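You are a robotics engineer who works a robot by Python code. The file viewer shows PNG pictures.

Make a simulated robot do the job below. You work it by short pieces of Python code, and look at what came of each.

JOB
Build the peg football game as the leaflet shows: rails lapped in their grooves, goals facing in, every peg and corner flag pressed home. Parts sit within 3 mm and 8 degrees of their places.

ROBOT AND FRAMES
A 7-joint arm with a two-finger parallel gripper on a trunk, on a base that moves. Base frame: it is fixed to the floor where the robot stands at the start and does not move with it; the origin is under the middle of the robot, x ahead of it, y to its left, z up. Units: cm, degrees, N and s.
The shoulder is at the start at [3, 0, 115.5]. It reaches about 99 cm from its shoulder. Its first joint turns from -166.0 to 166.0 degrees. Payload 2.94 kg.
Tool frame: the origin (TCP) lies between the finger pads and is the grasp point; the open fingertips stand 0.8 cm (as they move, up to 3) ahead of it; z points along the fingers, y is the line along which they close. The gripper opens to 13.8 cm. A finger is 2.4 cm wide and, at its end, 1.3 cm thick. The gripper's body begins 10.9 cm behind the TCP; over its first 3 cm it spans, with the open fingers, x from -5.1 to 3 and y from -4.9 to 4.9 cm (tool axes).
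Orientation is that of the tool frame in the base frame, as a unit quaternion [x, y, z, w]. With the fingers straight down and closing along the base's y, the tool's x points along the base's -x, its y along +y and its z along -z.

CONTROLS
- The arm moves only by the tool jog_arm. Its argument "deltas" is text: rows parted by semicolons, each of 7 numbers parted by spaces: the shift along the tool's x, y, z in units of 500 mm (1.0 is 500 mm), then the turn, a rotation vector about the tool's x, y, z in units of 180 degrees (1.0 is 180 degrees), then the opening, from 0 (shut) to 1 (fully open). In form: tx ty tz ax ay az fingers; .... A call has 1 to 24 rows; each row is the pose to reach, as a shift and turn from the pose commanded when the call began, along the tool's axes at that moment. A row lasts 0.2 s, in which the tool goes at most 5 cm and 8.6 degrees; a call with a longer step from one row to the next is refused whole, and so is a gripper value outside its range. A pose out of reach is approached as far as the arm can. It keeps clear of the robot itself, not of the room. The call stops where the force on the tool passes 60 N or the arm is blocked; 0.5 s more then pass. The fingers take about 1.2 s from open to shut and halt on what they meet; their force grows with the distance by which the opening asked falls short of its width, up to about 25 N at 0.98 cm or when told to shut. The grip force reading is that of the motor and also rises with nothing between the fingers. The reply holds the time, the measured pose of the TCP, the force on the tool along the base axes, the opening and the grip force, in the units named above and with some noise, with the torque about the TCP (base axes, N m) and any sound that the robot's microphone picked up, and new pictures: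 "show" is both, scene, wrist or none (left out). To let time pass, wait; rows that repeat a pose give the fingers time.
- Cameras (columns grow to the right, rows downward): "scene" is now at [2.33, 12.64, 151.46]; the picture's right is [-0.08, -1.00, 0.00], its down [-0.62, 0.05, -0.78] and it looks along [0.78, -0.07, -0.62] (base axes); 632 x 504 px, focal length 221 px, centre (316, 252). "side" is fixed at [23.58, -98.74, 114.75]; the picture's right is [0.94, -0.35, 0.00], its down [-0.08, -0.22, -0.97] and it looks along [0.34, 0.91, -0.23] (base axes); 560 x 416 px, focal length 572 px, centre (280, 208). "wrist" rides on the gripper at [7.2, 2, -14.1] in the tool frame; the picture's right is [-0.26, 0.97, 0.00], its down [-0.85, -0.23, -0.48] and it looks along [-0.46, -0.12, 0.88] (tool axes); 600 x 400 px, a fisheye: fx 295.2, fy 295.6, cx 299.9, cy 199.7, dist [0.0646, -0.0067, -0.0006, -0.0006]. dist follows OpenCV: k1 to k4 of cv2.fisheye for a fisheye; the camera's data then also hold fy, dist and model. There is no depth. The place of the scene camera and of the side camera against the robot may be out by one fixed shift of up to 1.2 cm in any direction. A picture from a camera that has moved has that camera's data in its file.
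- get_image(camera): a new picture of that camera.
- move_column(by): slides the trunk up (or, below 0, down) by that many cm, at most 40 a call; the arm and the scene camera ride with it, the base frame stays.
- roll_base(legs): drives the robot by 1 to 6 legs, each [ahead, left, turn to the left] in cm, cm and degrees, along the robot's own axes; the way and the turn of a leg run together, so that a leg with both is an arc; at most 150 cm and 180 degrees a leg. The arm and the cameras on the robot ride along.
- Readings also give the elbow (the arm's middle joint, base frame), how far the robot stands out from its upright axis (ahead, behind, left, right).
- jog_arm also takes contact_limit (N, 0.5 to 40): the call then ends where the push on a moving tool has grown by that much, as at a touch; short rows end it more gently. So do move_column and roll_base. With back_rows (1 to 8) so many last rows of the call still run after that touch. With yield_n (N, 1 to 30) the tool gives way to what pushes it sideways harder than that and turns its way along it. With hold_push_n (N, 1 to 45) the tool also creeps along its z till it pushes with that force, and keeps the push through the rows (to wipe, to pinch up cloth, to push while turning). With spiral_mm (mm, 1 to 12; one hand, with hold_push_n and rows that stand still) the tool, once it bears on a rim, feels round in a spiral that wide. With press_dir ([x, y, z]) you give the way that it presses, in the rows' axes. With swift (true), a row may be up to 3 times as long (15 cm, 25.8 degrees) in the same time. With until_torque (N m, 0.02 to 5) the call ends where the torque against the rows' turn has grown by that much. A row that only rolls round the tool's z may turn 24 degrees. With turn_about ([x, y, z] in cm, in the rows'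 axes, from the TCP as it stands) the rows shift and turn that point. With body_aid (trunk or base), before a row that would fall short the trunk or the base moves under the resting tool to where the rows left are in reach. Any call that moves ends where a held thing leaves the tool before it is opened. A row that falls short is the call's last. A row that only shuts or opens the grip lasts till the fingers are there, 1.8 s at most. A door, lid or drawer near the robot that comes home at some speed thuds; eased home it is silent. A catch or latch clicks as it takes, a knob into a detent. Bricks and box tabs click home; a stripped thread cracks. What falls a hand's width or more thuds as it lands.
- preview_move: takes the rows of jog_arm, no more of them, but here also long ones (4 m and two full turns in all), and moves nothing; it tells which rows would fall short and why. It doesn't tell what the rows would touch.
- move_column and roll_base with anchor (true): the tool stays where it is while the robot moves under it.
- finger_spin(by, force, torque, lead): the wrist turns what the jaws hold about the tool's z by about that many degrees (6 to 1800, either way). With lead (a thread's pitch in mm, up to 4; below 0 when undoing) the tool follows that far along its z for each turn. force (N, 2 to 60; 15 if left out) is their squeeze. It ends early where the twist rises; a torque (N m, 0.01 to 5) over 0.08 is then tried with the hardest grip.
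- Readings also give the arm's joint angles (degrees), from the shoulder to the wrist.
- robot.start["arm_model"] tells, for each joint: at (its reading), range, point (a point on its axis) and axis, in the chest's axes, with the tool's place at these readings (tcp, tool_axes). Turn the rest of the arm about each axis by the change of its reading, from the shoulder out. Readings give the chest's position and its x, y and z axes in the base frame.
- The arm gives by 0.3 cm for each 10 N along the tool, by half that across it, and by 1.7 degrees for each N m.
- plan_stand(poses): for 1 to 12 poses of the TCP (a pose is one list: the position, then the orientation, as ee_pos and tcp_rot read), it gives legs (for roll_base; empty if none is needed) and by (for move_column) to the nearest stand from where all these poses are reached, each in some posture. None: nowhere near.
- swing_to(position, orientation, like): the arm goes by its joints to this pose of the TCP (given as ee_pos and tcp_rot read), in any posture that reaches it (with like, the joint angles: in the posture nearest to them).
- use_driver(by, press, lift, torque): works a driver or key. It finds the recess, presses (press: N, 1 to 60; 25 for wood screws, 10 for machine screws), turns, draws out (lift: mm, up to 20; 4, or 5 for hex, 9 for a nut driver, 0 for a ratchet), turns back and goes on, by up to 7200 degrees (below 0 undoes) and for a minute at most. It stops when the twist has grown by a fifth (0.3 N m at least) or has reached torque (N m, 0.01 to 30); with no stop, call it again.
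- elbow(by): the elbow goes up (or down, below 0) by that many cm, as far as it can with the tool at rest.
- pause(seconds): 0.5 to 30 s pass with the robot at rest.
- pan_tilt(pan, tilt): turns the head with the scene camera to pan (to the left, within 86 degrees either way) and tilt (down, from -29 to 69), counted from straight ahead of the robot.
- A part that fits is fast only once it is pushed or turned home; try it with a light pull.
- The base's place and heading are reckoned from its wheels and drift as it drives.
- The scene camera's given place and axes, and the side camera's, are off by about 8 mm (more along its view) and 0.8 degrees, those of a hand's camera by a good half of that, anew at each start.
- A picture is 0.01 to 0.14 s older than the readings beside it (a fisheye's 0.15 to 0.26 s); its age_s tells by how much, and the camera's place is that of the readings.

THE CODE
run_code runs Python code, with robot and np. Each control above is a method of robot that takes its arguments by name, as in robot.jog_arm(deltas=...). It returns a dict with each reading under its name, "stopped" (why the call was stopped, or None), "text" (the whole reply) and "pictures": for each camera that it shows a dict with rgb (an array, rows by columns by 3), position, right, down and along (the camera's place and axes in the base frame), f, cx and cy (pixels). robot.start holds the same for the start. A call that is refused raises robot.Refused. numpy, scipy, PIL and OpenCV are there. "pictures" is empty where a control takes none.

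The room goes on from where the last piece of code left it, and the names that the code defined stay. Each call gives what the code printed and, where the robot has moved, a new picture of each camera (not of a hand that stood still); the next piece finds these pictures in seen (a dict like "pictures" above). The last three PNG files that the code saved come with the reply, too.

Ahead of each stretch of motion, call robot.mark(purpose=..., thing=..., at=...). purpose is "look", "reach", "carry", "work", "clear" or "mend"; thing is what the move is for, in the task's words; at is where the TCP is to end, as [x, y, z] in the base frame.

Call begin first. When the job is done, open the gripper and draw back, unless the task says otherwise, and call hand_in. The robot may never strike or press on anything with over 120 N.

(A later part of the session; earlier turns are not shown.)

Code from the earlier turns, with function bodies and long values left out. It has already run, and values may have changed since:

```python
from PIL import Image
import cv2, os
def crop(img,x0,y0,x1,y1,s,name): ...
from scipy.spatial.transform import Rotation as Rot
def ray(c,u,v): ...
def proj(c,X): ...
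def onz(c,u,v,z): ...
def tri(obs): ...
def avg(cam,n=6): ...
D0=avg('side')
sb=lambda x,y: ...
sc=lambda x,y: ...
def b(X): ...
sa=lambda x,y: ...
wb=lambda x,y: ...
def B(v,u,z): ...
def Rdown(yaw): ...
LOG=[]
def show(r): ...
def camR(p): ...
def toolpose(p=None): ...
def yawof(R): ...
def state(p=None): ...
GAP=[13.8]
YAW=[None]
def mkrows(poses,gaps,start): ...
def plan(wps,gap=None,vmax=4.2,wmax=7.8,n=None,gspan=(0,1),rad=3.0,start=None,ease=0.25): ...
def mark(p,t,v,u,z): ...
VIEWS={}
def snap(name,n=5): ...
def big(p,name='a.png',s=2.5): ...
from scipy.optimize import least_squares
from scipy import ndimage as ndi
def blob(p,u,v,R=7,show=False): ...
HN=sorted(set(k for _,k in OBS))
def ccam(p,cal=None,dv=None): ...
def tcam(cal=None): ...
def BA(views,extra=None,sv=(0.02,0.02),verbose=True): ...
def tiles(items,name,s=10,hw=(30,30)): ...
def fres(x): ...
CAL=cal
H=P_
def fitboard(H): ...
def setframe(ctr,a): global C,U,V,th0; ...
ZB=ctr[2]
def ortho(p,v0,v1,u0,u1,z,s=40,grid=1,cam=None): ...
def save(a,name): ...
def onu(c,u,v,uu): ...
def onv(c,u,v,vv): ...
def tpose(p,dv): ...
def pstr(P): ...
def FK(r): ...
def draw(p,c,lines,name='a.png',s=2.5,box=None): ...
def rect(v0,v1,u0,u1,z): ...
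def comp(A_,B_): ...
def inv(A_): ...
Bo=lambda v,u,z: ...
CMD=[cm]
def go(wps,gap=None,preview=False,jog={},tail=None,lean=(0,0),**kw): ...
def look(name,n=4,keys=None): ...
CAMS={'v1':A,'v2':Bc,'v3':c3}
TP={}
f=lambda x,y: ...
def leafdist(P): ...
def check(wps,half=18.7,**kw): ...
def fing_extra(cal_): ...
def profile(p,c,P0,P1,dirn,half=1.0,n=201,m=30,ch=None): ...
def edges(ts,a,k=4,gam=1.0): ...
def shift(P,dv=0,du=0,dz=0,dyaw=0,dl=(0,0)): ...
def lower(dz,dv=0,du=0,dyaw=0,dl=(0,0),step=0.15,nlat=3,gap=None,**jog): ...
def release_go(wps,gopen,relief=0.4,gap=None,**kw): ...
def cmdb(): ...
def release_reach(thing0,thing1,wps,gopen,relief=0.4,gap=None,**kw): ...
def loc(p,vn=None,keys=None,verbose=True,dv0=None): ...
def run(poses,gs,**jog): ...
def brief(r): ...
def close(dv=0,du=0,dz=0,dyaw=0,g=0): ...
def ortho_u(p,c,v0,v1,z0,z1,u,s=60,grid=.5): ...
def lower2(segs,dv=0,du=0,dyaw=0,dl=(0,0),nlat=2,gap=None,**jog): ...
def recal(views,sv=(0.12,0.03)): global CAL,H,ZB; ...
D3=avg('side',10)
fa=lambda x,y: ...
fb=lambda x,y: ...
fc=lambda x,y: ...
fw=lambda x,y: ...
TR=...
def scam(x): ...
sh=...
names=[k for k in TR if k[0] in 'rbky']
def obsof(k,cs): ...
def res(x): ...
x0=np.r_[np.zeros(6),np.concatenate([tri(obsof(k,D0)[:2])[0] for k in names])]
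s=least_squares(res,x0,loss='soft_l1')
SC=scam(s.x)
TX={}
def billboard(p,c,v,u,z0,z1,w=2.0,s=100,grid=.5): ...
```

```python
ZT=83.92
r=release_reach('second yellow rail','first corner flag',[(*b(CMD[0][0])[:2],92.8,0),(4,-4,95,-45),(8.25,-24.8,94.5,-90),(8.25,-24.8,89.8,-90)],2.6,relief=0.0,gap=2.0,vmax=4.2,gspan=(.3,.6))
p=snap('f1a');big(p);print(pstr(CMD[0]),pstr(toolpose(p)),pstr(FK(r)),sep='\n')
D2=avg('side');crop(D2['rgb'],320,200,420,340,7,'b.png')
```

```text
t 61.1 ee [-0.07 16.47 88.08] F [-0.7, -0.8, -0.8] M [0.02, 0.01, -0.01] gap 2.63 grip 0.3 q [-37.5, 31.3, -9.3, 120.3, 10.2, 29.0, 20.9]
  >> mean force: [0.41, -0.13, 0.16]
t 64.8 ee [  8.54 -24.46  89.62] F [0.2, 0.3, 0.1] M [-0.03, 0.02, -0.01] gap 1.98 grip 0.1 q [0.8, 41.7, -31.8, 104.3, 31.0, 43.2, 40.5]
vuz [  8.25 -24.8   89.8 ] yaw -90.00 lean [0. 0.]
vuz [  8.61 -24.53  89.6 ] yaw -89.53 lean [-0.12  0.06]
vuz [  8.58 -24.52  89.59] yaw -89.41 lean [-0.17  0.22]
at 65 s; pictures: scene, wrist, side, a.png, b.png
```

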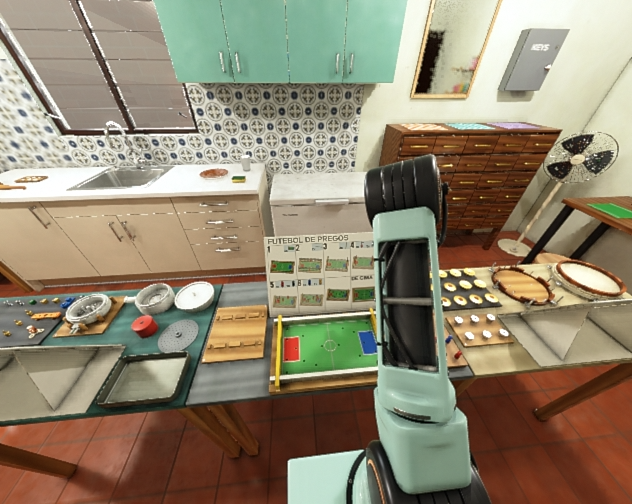

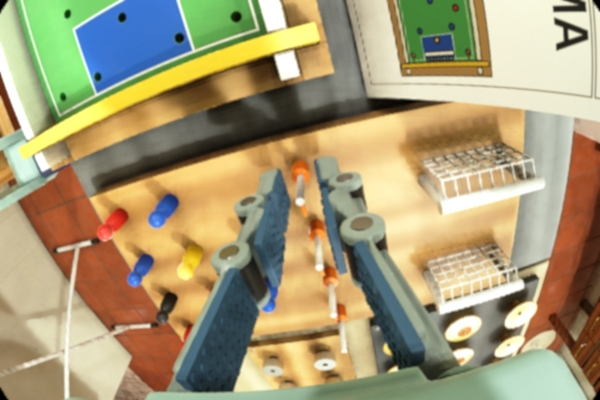

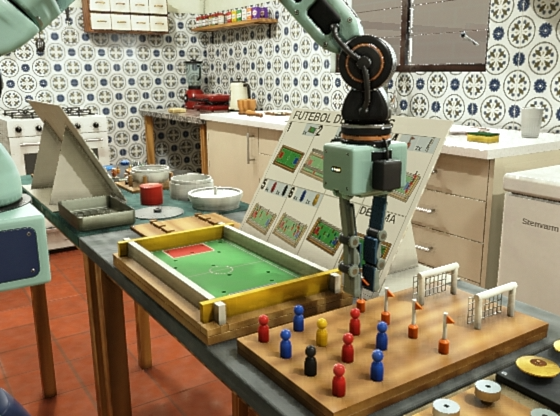

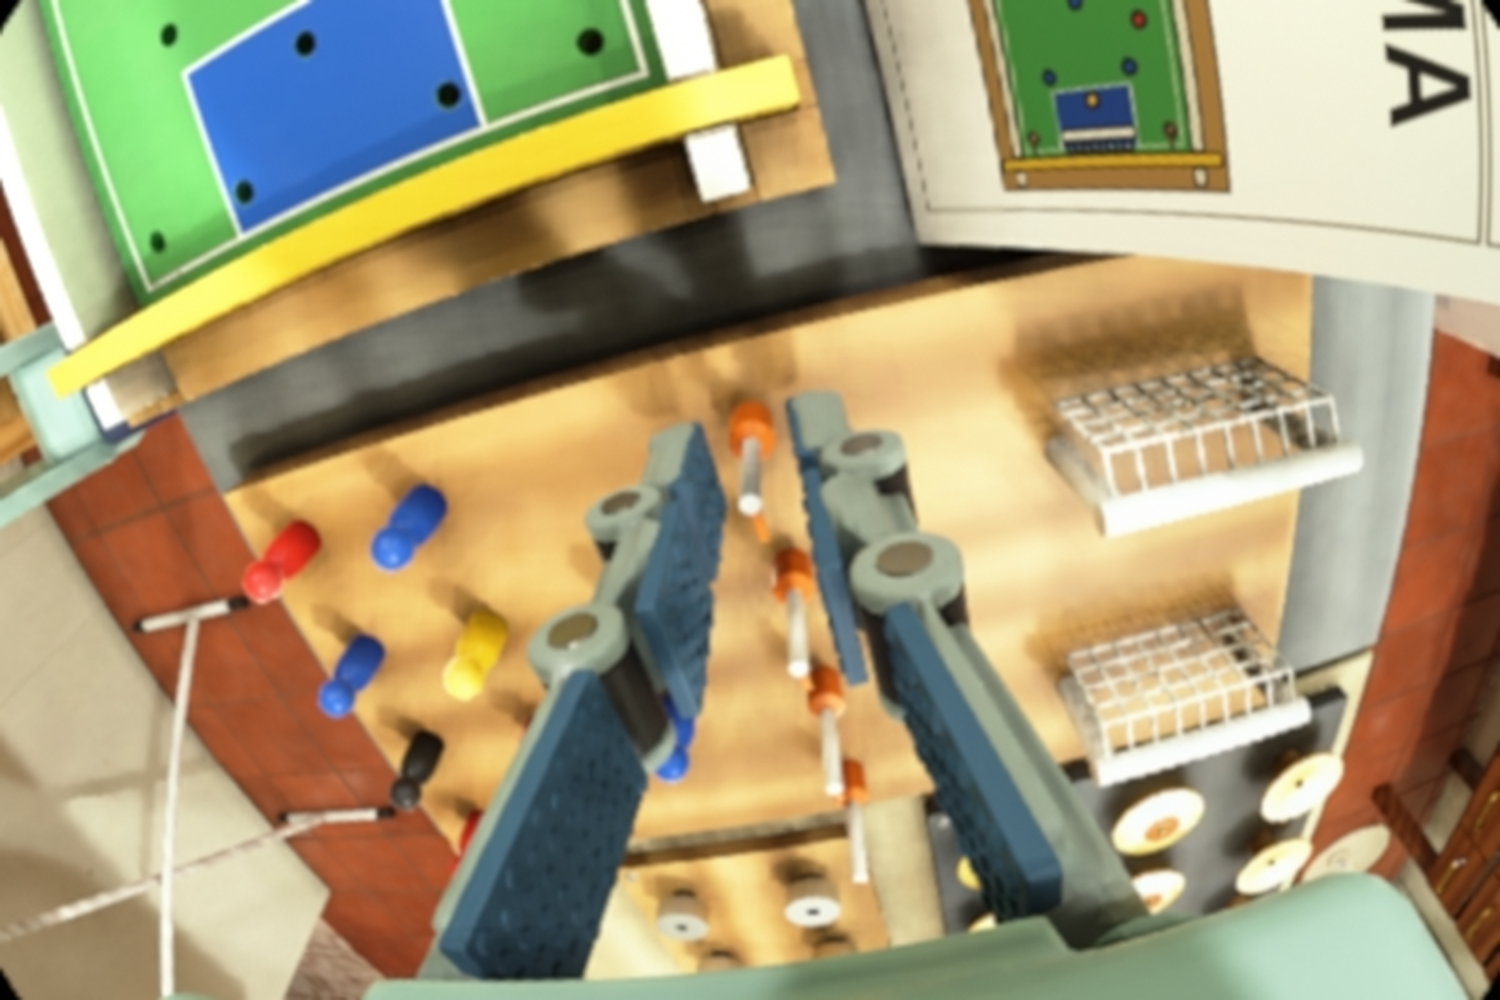

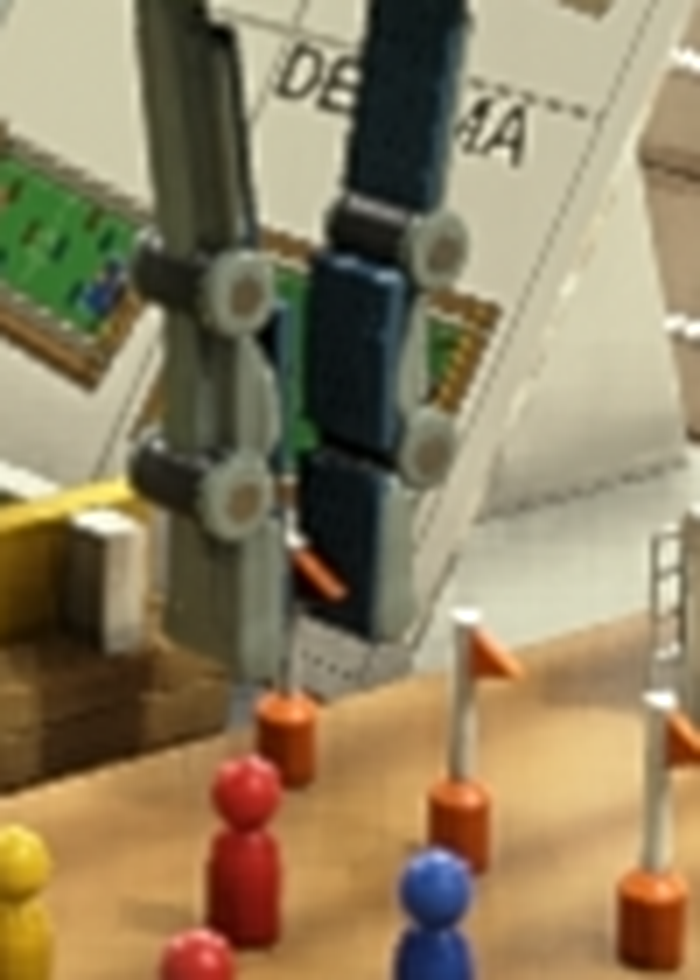

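```python
c,dv=loc(VIEWS['f1a'],'f1a');CAMS['f1a']=c;TP['f1a']=tpose(VIEWS['f1a'],dv);print(pstr(TP['f1a']))
PROF={'flag':[(0,.5),(.08,.58),(1.35,.58),(1.55,.42)],'pole':[(1.55,.25),(4.9,.25)],
'peg':[(0,.6),(.1,.68),(1.4,.68),(1.8,.58),(2.1,.42),(2.25,.3)]+[(2.77-.61*np.cos(a),.61*np.sin(a)) for a in np.radians(np.arange(30,181,15))]}
def contour(c,X,ax,prof,ss=12):
    ax=ax/np.linalg.norm(ax);e1=np.cross(ax,[1,0,0]);e1/=np.linalg.norm(e1);e2=np.cross(ax,e1);a=np.linspace(0,2*np.pi,48,endpoint=False)
    rings=[proj(c,X+h*ax+max(r_,1e-3)*(np.cos(a)[:,None]*e1+np.sin(a)[:,None]*e2)) for h,r_ in prof]
    allp=np.concatenate(rings);o=np.floor(allp.min(0))-3;sz=((np.ceil(allp.max(0))+3-o)*ss).astype(int)
    m=np.zeros((sz[1],sz[0]),np.uint8)
    for r0,r1 in zip(rings[:-1],rings[1:]):
        cv2.fillConvexPoly(m,cv2.convexHull(np.round((np.r_[r0,r1]-o)*ss*16).astype(np.int32)),1,8,4)
    cs=max(cv2.findContours(m,cv2.RETR_EXTERNAL,cv2.CHAIN_APPROX_NONE)[0],key=len)[:,0,:].astype(float)
    cs=ndi.gaussian_filter1d(cs,6,axis=0,mode='wrap');t=np.roll(cs,-2,0)-np.roll(cs,2,0);t/=np.linalg.norm(t,axis=1)[:,None]
    n=np.stack([-t[:,1],t[:,0]],1)
    if ((cs-cs.mean(0))*n).sum()<0: n=-n
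    return (cs/ss+o)[::8],n[::8]
def overlay(p,c,items,box,s=12):
    x0,y0,x1,y1=box
    a=np.array(Image.fromarray(p['rgb'][y0:y1,x0:x1]).resize((int((x1-x0)*s),int((y1-y0)*s)),Image.BICUBIC))
    for X,ax,prof in items:
        q,_=contour(c,X,ax,PROF[prof])
        for u,v in q: cv2.circle(a,(int((u-x0+.5)*s),int((v-y0+.5)*s)),1,(255,0,255),-1)
    return a
UP=np.array([0,0,1.])
it=[(B(8.35,u,ZT),UP,pr) for u in (-24.75,-29.56,-34.36,-39.15) for pr in ('flag','pole')]
it2=[(B(v,u,ZT),UP,'peg') for v in (-7.25,-2.05) for u in (-24.75,-29.56)]
save(np.hstack([overlay(VIEWS['f1a'],c,it,(275,150,345,290),8),overlay(VIEWS['f1a'],c,it2,(90,160,210,300),8)]),'a.png')
```

```text
loc 5 / 6 rms 0.18 dv [-0.055 -0.029 -0.01 ] rot [-0.001  0.008 -0.009]
vuz [  8.55 -24.56  89.59] yaw -89.54 lean [-0.12  0.06]
at 65 s; pictures: a.png
```

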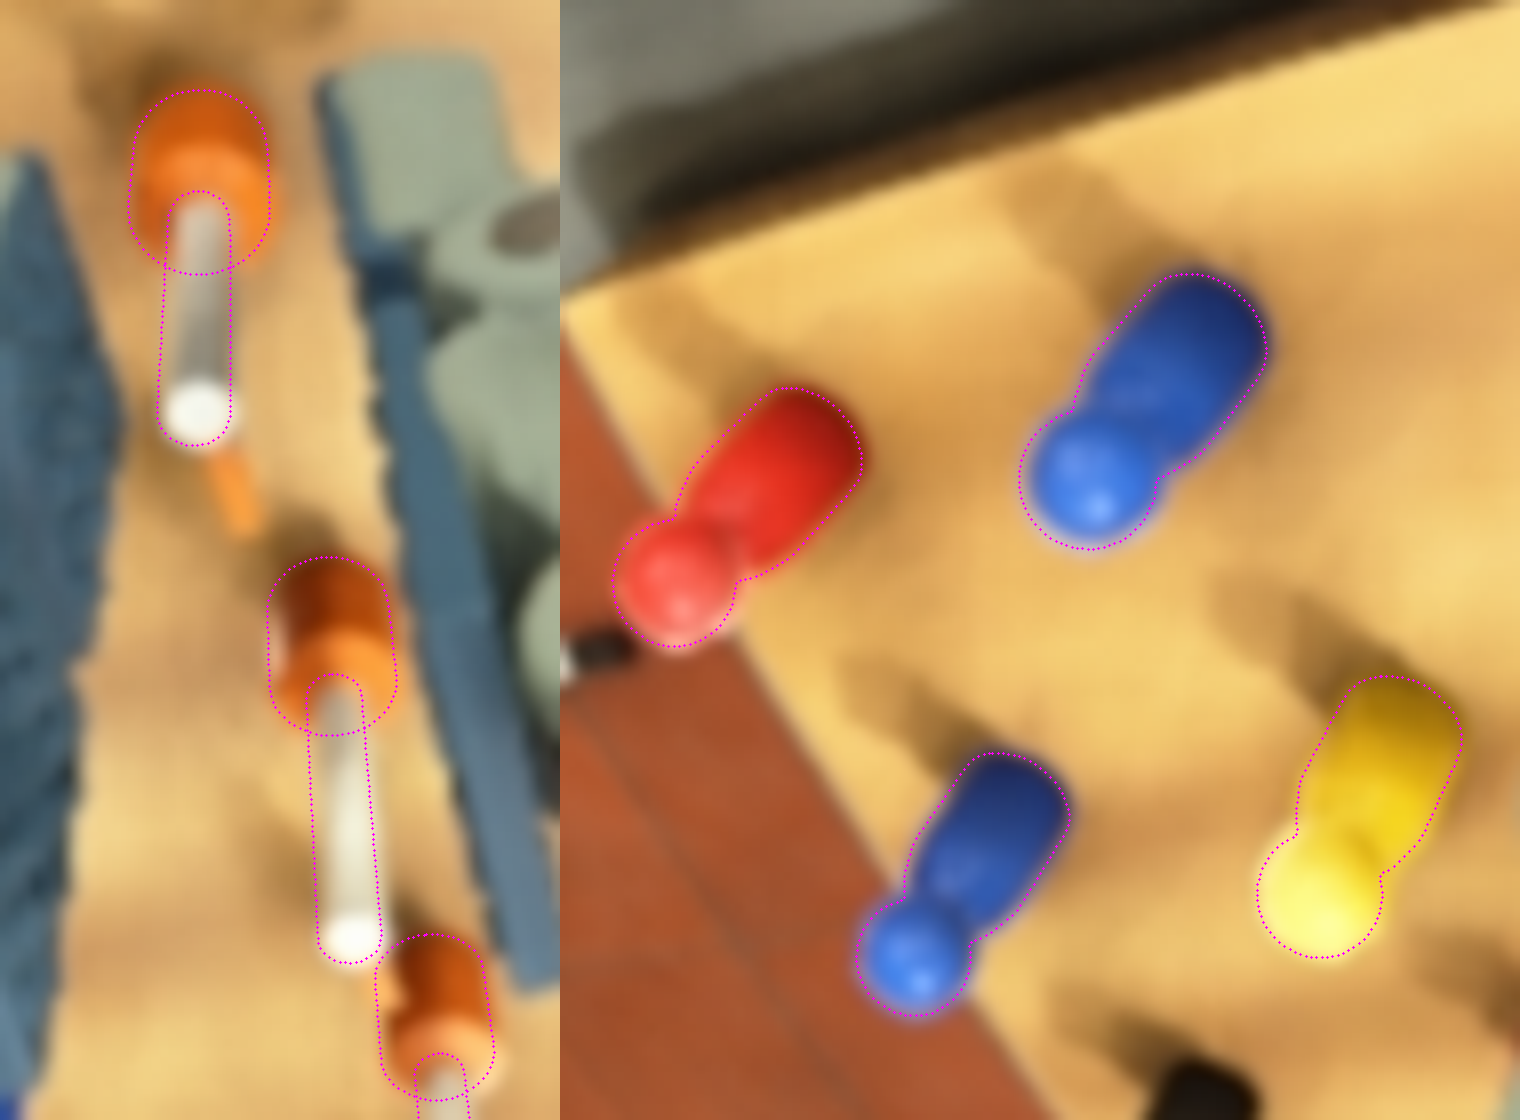

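```python
def close(dv=0,du=0,dz=0,dyaw=0,g=0,gmid=None):
    P1=shift(CMD[0],dv,du,dz,dyaw);gm=gmid if gmid is not None else GAP[0]-0.5
    if abs(dv)+abs(du)+abs(dz)>0.04: return run([P1,P1],[gm,g])
    return run([CMD[0]],[g])
r=close(-0.2,-0.18,0.15,-0.3)
p,c,P=look('f1g')
a=overlay(p,c,it[:2],(275,150,330,220),14)
D2=avg('side');crop(D2['rgb'],335,250,390,320,14,'b.png');save(a,'a.png')
```

```text
t 65.5 ee [  8.56 -24.71  89.92] F [0.1, -0.3, 0.4] M [0.01, -0.02, 0.01] gap 0.47 grip 23.4 q [0.9, 41.3, -32.1, 104.6, 31.0, 43.3, 40.7]
loc 6 / 6 rms 0.2 dv [-0.04  -0.079 -0.009] rot [-0.002  0.005  0.006]
cmd  vuz [  8.05 -24.98  89.95] yaw -90.30 lean [0. 0.]
true vuz [  8.36 -24.77  89.71] yaw -90.05 lean [-0.07  0.12]
cam  vuz [  8.4  -24.69  89.72] yaw -90.06 lean [-0.07  0.12]
FK   vuz [  8.36 -24.76  89.84] yaw -90.04 lean [-0.1   0.22]
at 66 s; pictures: scene, wrist, side, b.png, a.png
```

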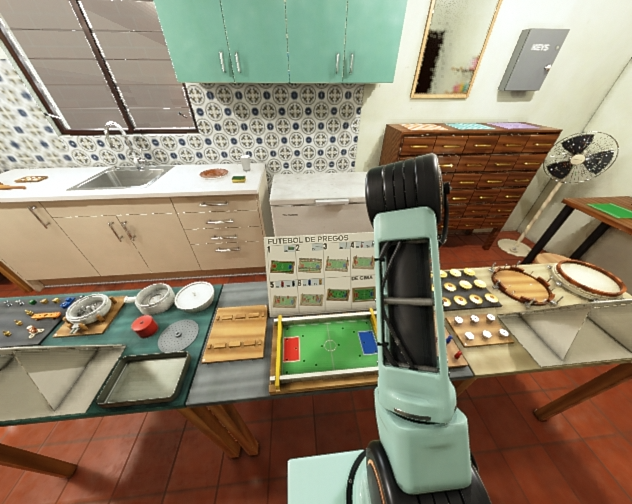

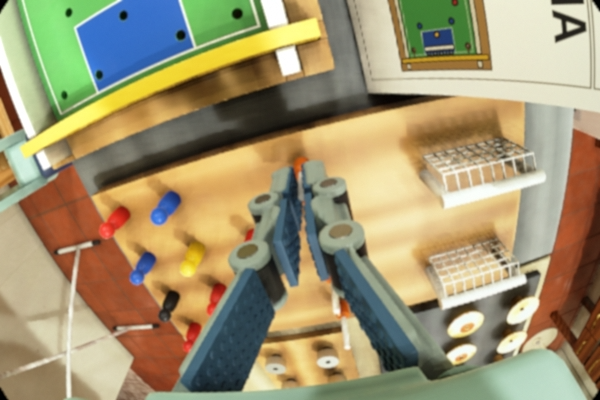

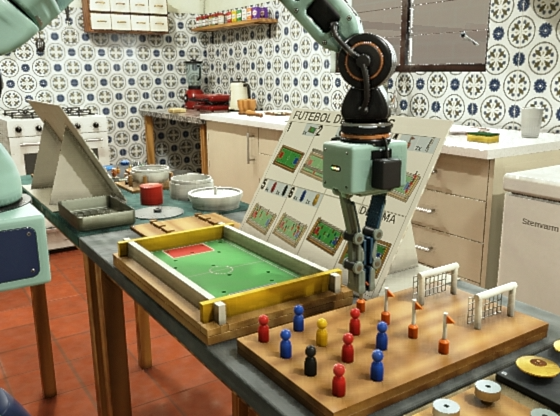

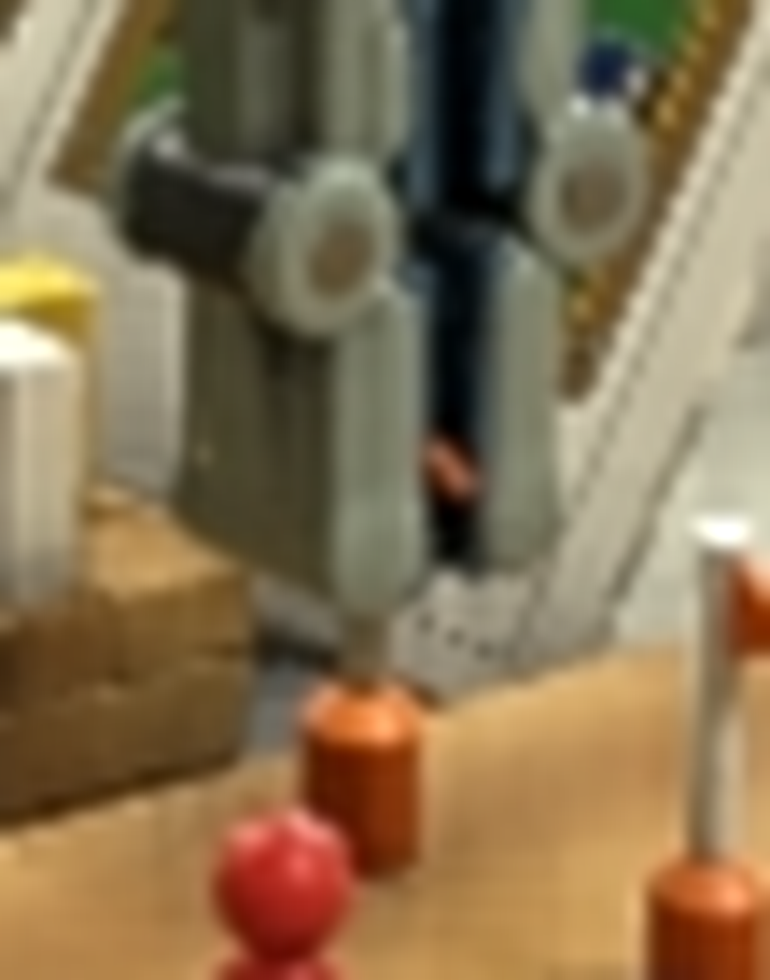

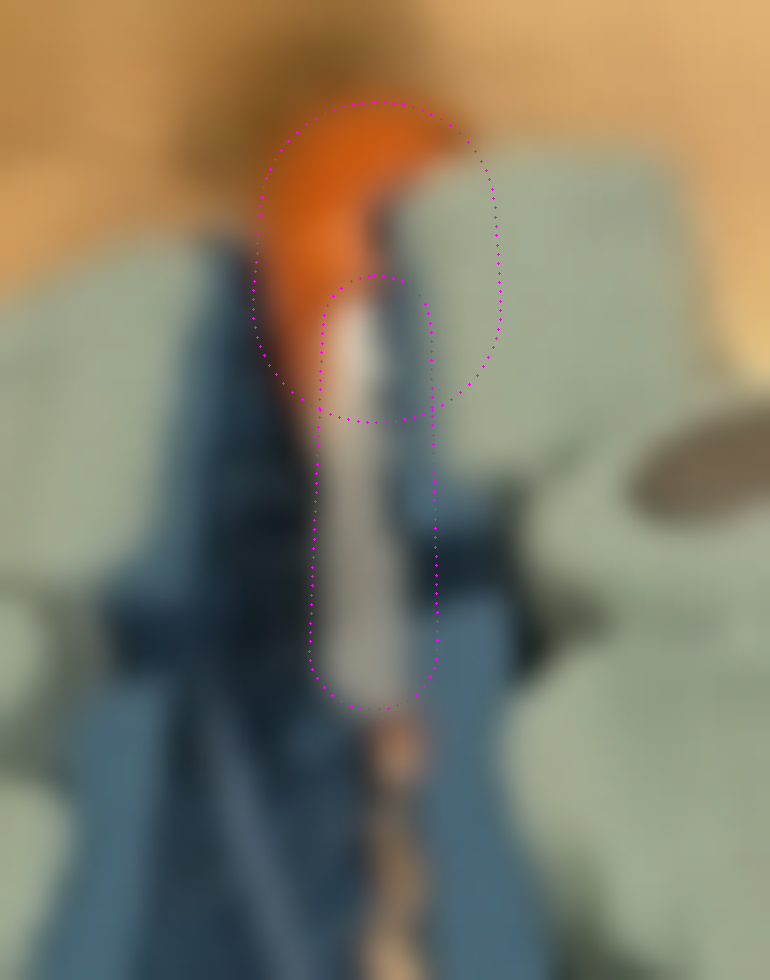

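```python
OFF=np.array([0.22,0.17,-0.15])
def T_(v,u,z,yaw): return (v-OFF[0],u-OFF[1],z-OFF[2],yaw)
def here(z): return (*b(CMD[0][0])[:2],z,YAW[0])
def inhand(P,Xobj): return P[1].inv().apply(Xobj-P[0])
IH=inhand(TP['f1g'],B(8.38,-24.75,ZT));print(IH)
mark('carry','first corner flag',7.2,14.1,91.7)
r=go([here(95.8),T_(7.2,14.1,95.7,-90),T_(7.18,14.08,91.8,-90)],vmax=4.2,rad=2.2)
p,c,P=look('f1h')
Xb=P[0]+P[1].apply(IH);print('base',b(Xb))
ax=-P[1].apply([0,0,1.])
big(p);a=overlay(p,c,[(Xb,ax,'flag'),(Xb,ax,'pole')],(275,135,330,215),12)
D2=avg('side',8)
save(np.hstack([a,cv2.resize(billboard(D2,SC,7.2,14.1,83.5,91.5,w=2.5,s=120),(600,960))]),'b.png')
```

```text
[0.004 0.028 5.788]
t 68.8 ee [ 6.87 14.29 92.18] F [-0.5, -0.6, -0.6] M [0.0, 0.05, 0.04] gap 0.47 grip 23.2 q [-47.5, 35.6, -31.1, 109.0, 26.6, 42.7, 91.4]
loc 10 / 11 rms 0.1 dv [ 0.107  0.025 -0.079] rot [-0.026 -0.016 -0.026]
cmd  vuz [ 6.96 13.91 91.95] yaw -90.00 lean [0. 0.]
true vuz [ 6.97 14.32 92.06] yaw -90.06 lean [-0.13  0.12]
cam  vuz [ 6.86 14.29 92.14] yaw -90.03 lean [-0.14  0.15]
FK   vuz [ 6.93 14.3  92.14] yaw -89.76 lean [-0.1   0.15]
base [ 6.985 14.332 86.269]
at 69 s; pictures: scene, wrist, side, a.png, b.png
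```

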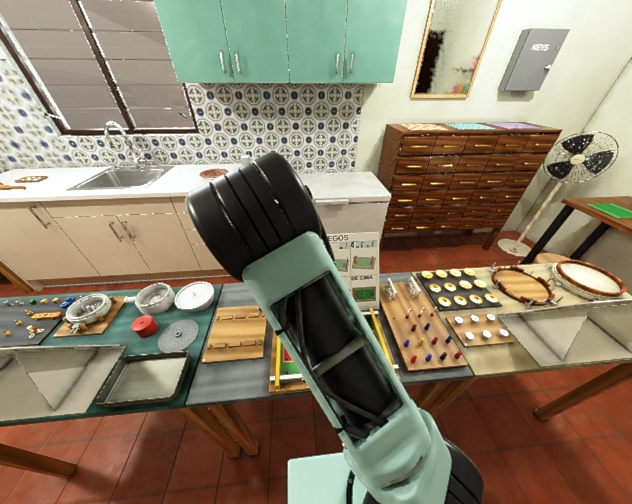

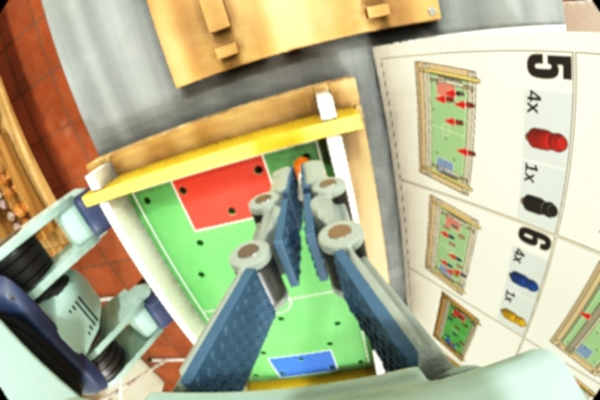

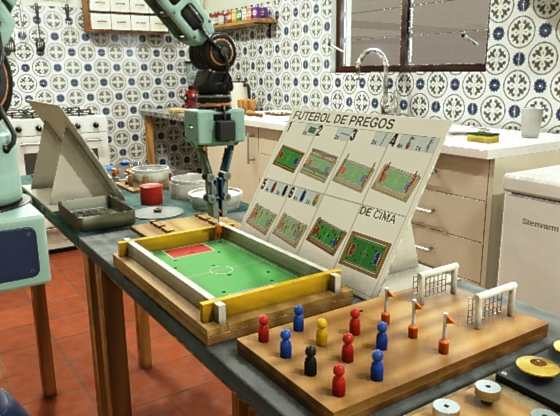

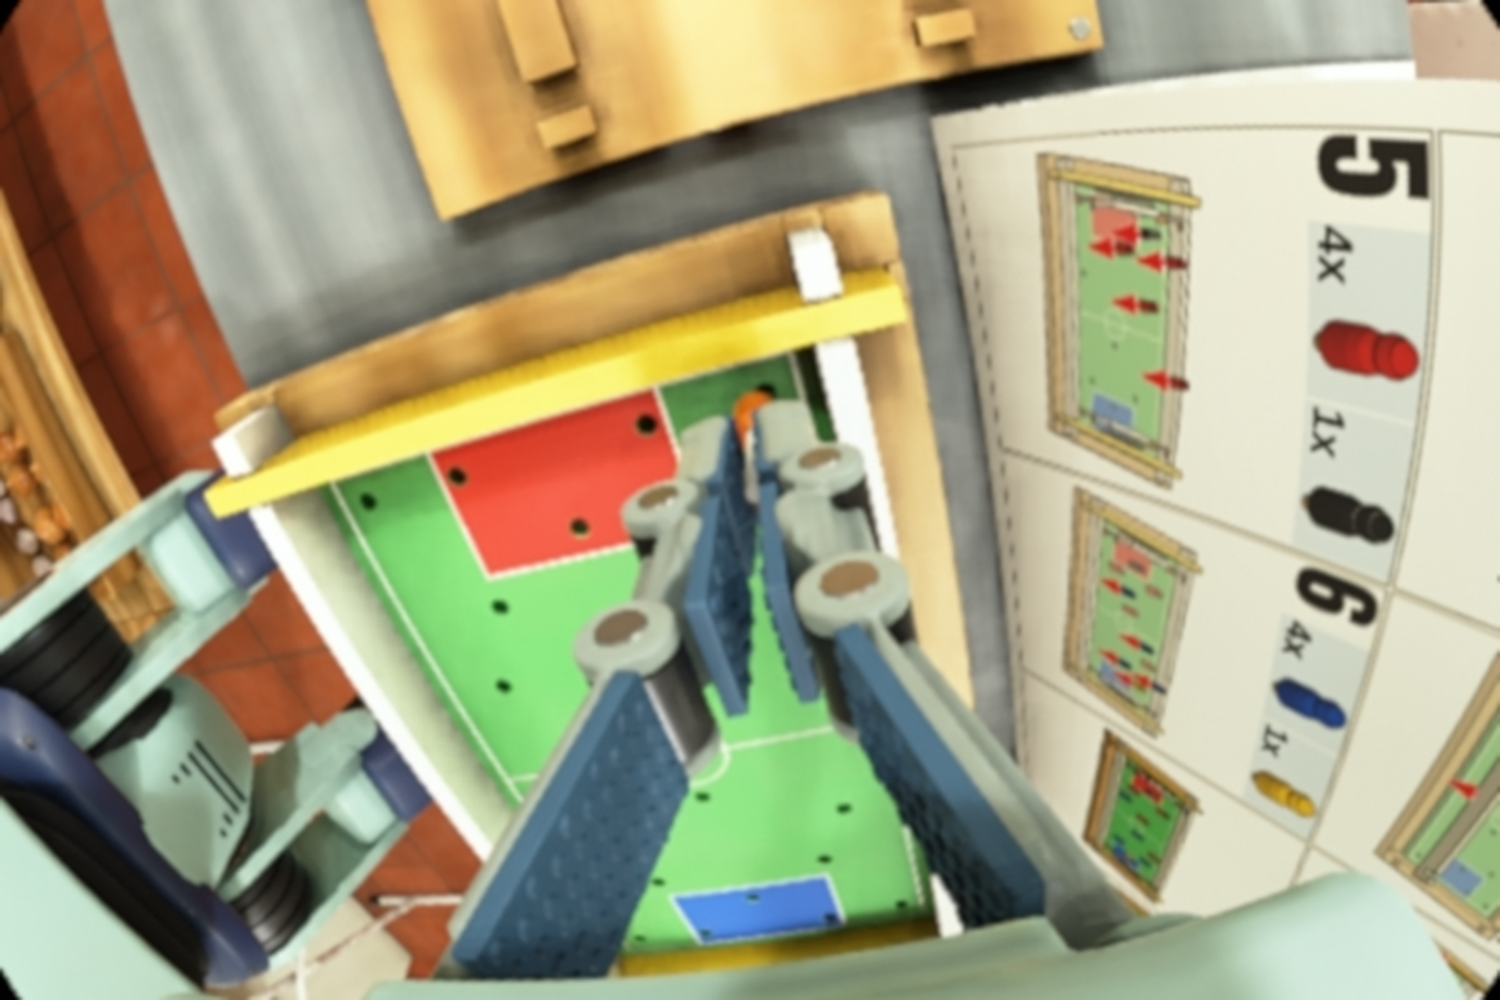

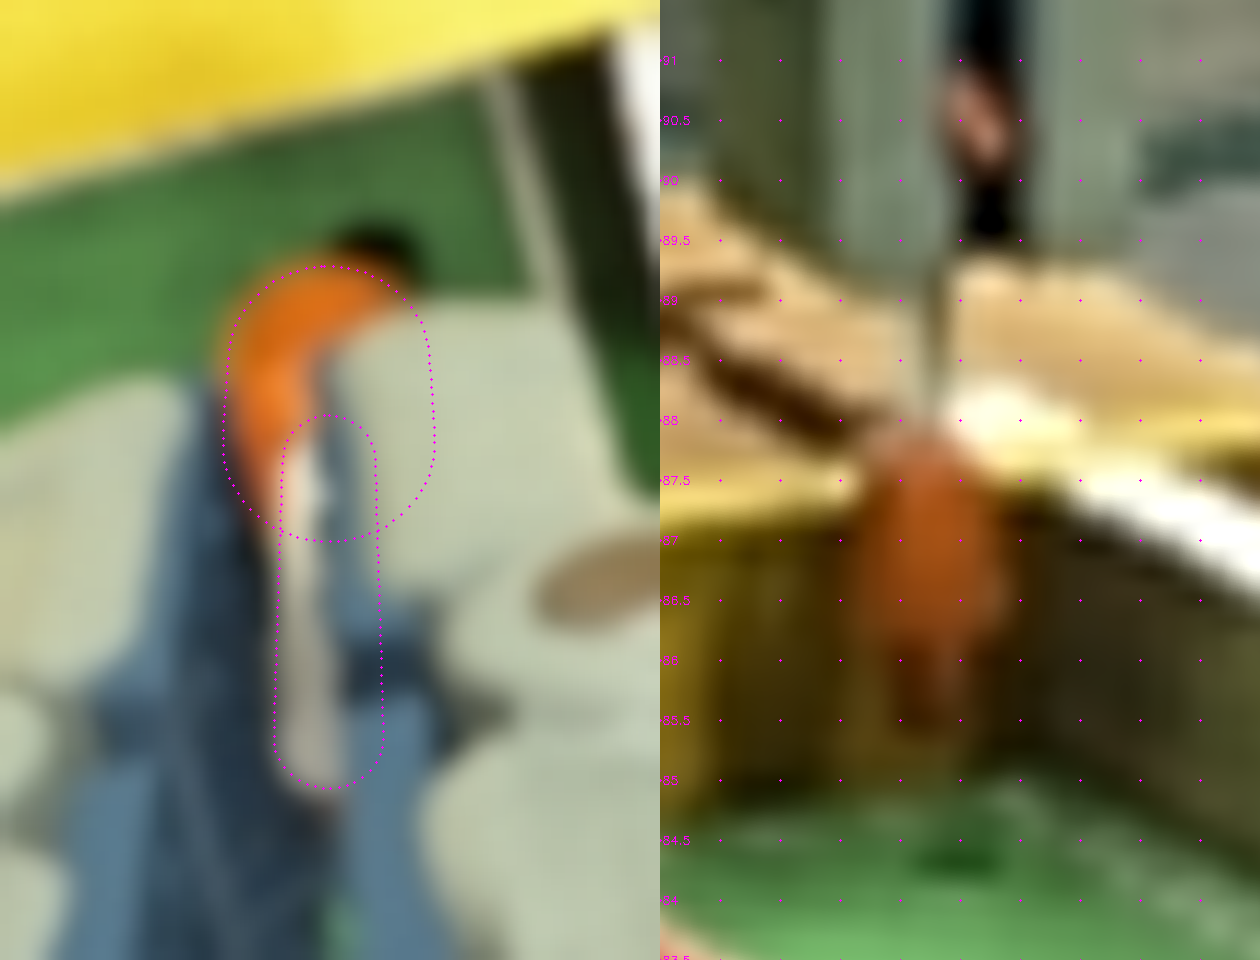

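```python
r=lower2([(-0.85,0.3)],dv=0.22,du=-0.22)
p,c,P=look('f1i')
Xb=P[0]+P[1].apply(IH);print('base',b(Xb))
ax=-P[1].apply([0,0,1.])
a=overlay(p,c,[(Xb,ax,'flag'),(Xb,ax,'pole')],(275,135,330,215),12)
D2=avg('side',8)
save(np.hstack([a,cv2.resize(billboard(D2,SC,7.2,14.1,83.5,91.5,w=2.5,s=120),(600,960))]),'b.png')
```

```text
t 69.6 ee [ 7.16 14.04 91.15] F [-0.2, -0.7, 0.6] M [0.01, 0.02, 0.01] gap 0.47 grip 22.8 q [-46.4, 36.8, -30.4, 108.9, 27.4, 41.7, 90.5]
loc 9 / 9 rms 0.08 dv [ 0.034 -0.142  0.137] rot [-0.014  0.003 -0.007]
cmd  vuz [ 7.18 13.69 91.1 ] yaw -90.00 lean [0. 0.]
true vuz [ 7.3  13.97 91.28] yaw -90.11 lean [-0.12  0.05]
cam  vuz [ 7.26 14.11 91.15] yaw -90.10 lean [-0.12  0.06]
FK   vuz [ 7.2  13.96 91.13] yaw -89.96 lean [-0.15  0.13]
base [ 7.315 13.979 85.496]
at 70 s; pictures: scene, wrist, side, b.png
```

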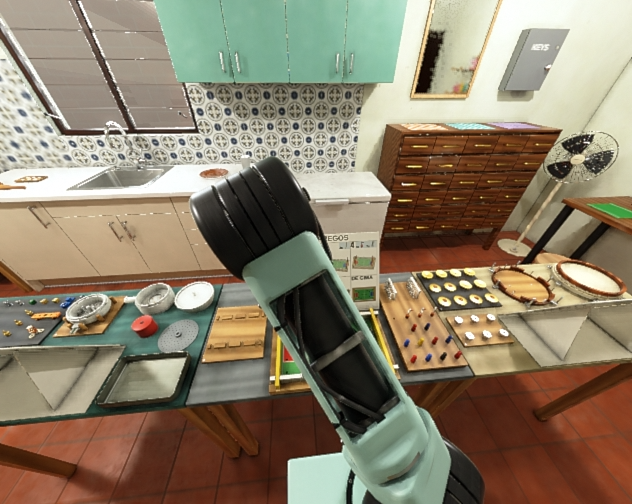

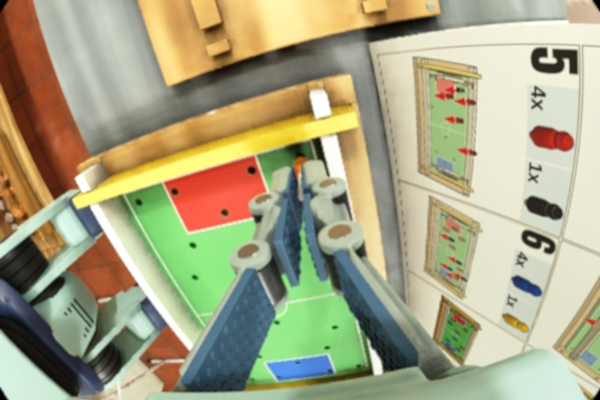

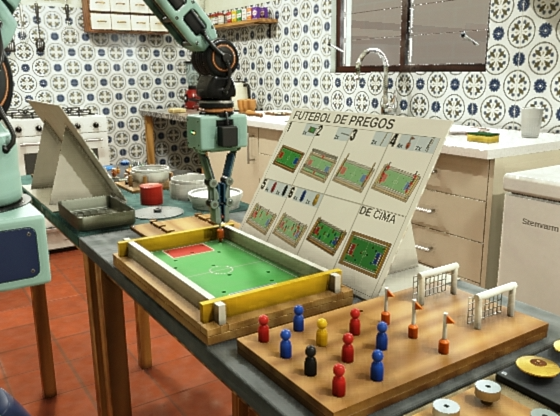

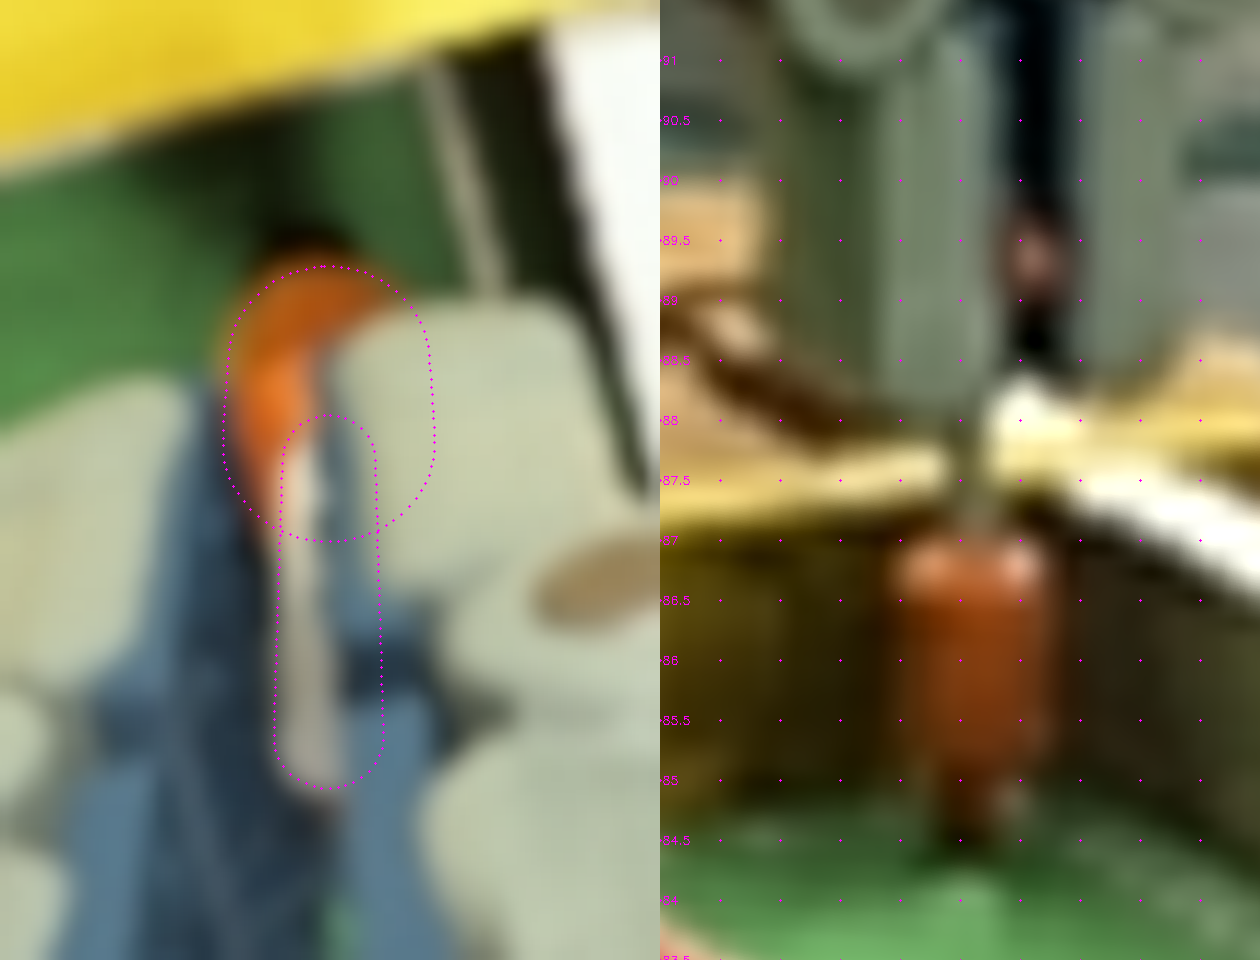

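```python
r=lower2([(-0.12,0.06),(-1.25,0.12)],dv=-0.09,du=0.11,contact_limit=5)
p,c,P=look('f1j')
Xb=P[0]+P[1].apply(IH);print('base',b(Xb))
def inspect(p,c,P,v,u,profs=('flag','pole'),IHx=None):
    Xb=P[0]+P[1].apply(IH if IHx is None else IHx);ax=-P[1].apply([0,0,1.])
    a=overlay(p,c,[(Xb,ax,k) for k in profs],(275,135,330,215),10)
    D2=avg('side',6)
    save(np.hstack([a,billboard(D2,SC,v,u,83.5,91.5,w=2.5,s=100)]),'b.png')
inspect(p,c,P,7.2,14.1)
```

```text
t 71.2 ee [ 7.26 14.03 90.94] F [0.7, 0.3, 0.1] M [0.04, -0.04, -0.02] gap 0.47 grip 22.9 q [-46.3, 36.7, -30.2, 109.2, 27.6, 41.3, 90.3]
  >> stopped in row 5: the force on the tool changed by as much as was asked; the commanded pose now lies on the row's line, as far along as the tool got
loc 10 / 10 rms 0.1 dv [0.024 0.017 0.003] rot [-0.004  0.006 -0.03 ]
cmd  vuz [ 7.09 13.8  90.93] yaw -90.00 lean [0. 0.]
true vuz [ 7.19 14.   90.92] yaw -90.03 lean [0.03 0.16]
cam  vuz [ 7.16 13.98 90.92] yaw -90.00 lean [0.04 0.16]
FK   vuz [ 7.12 14.01 91.05] yaw -89.94 lean [-0.03  0.32]
base [ 7.217 14.019 85.134]
at 71 s; pictures: scene, wrist, side, b.png
```

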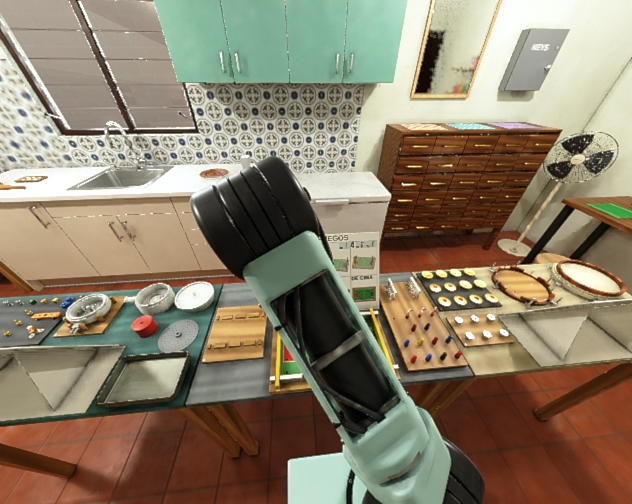

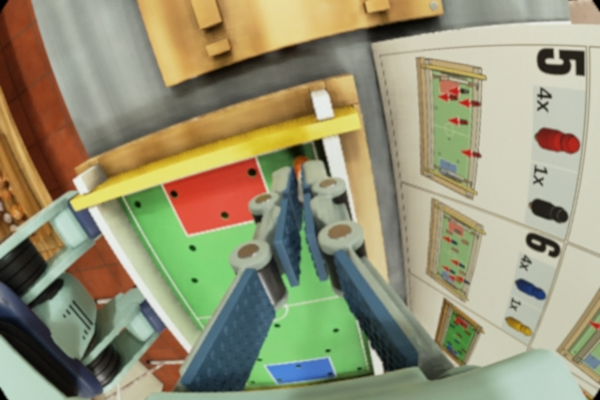

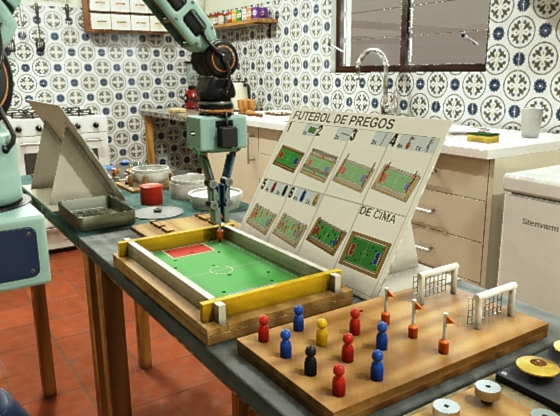

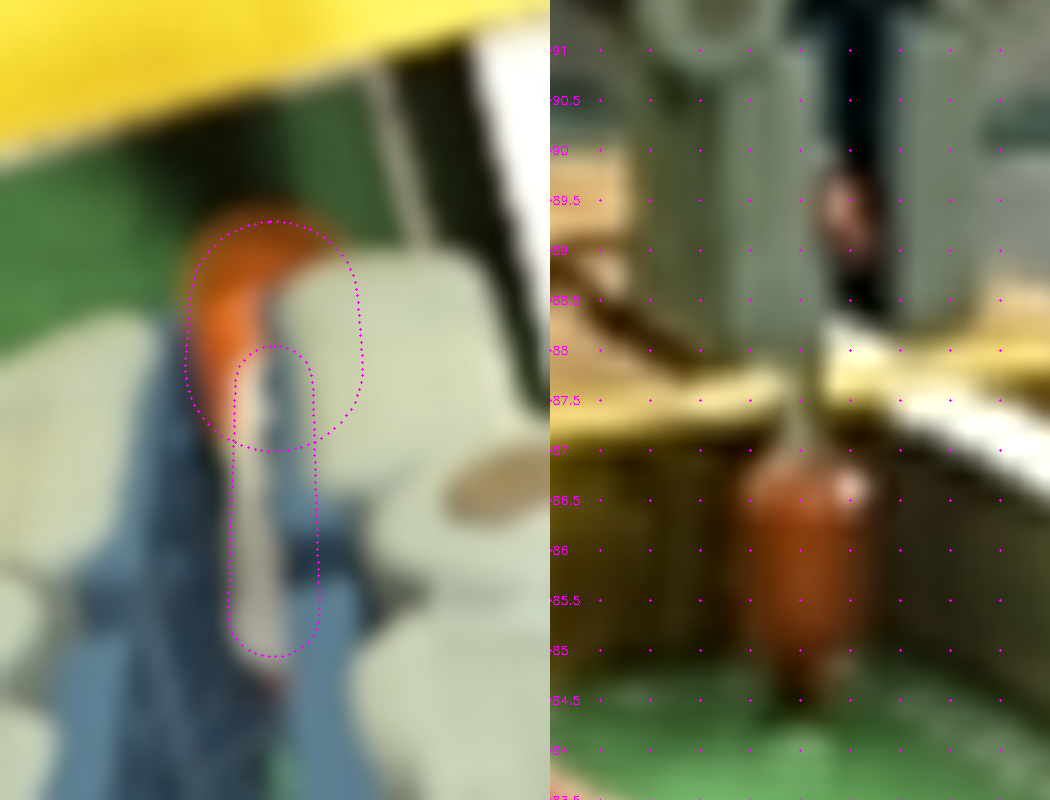

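```python
mark('work','first corner flag',7.2,14.1,90.1)
def spiral(push=18,mm=2,rows=3):
    g=GAP[0]/13.8
    r=robot.jog_arm(deltas='; '.join(['0 0 0 0 0 0 %.4f'%g]*rows),hold_push_n=push,spiral_mm=mm);LOG.append(r);brief(r);return r
r=spiral()
p,c,P=look('f1k')
print('base',b(P[0]+P[1].apply(IH)))
inspect(p,c,P,7.2,14.1)
```

```text
t 74.6 ee [ 7.23 14.16 90.11] F [-1.5, -0.8, 1.9] M [-0.01, 0.04, -0.03] gap 0.47 grip 23.1 q [-45.5, 38.4, -29.5, 107.9, 27.9, 42.0, 89.9]
  >> mean force: [-0.39, 0.13, 7.73]
  >> the tool went since the first touch: [0.11, 0.04, -0.6]
  >> heard: snap
  >> stopped in row 3: it sank and bears again, or is held from two sides; the commanded pose is now the measured one
loc 10 / 13 rms 0.1 dv [-0.009 -0.053  0.038] rot [-0.008  0.004 -0.03 ]
cmd  vuz [ 7.09 13.8  90.93] yaw -90.00 lean [0. 0.]
true vuz [ 7.33 14.01 90.06] yaw -89.81 lean [-1.02 -0.09]
cam  vuz [ 7.34 14.06 90.02] yaw -89.78 lean [-1.02 -0.08]
FK   vuz [ 7.21 14.09 90.17] yaw -89.62 lean [-1.04  0.05]
base [ 7.255 14.004 84.268]
at 75 s; pictures: scene, wrist, side, b.png
```

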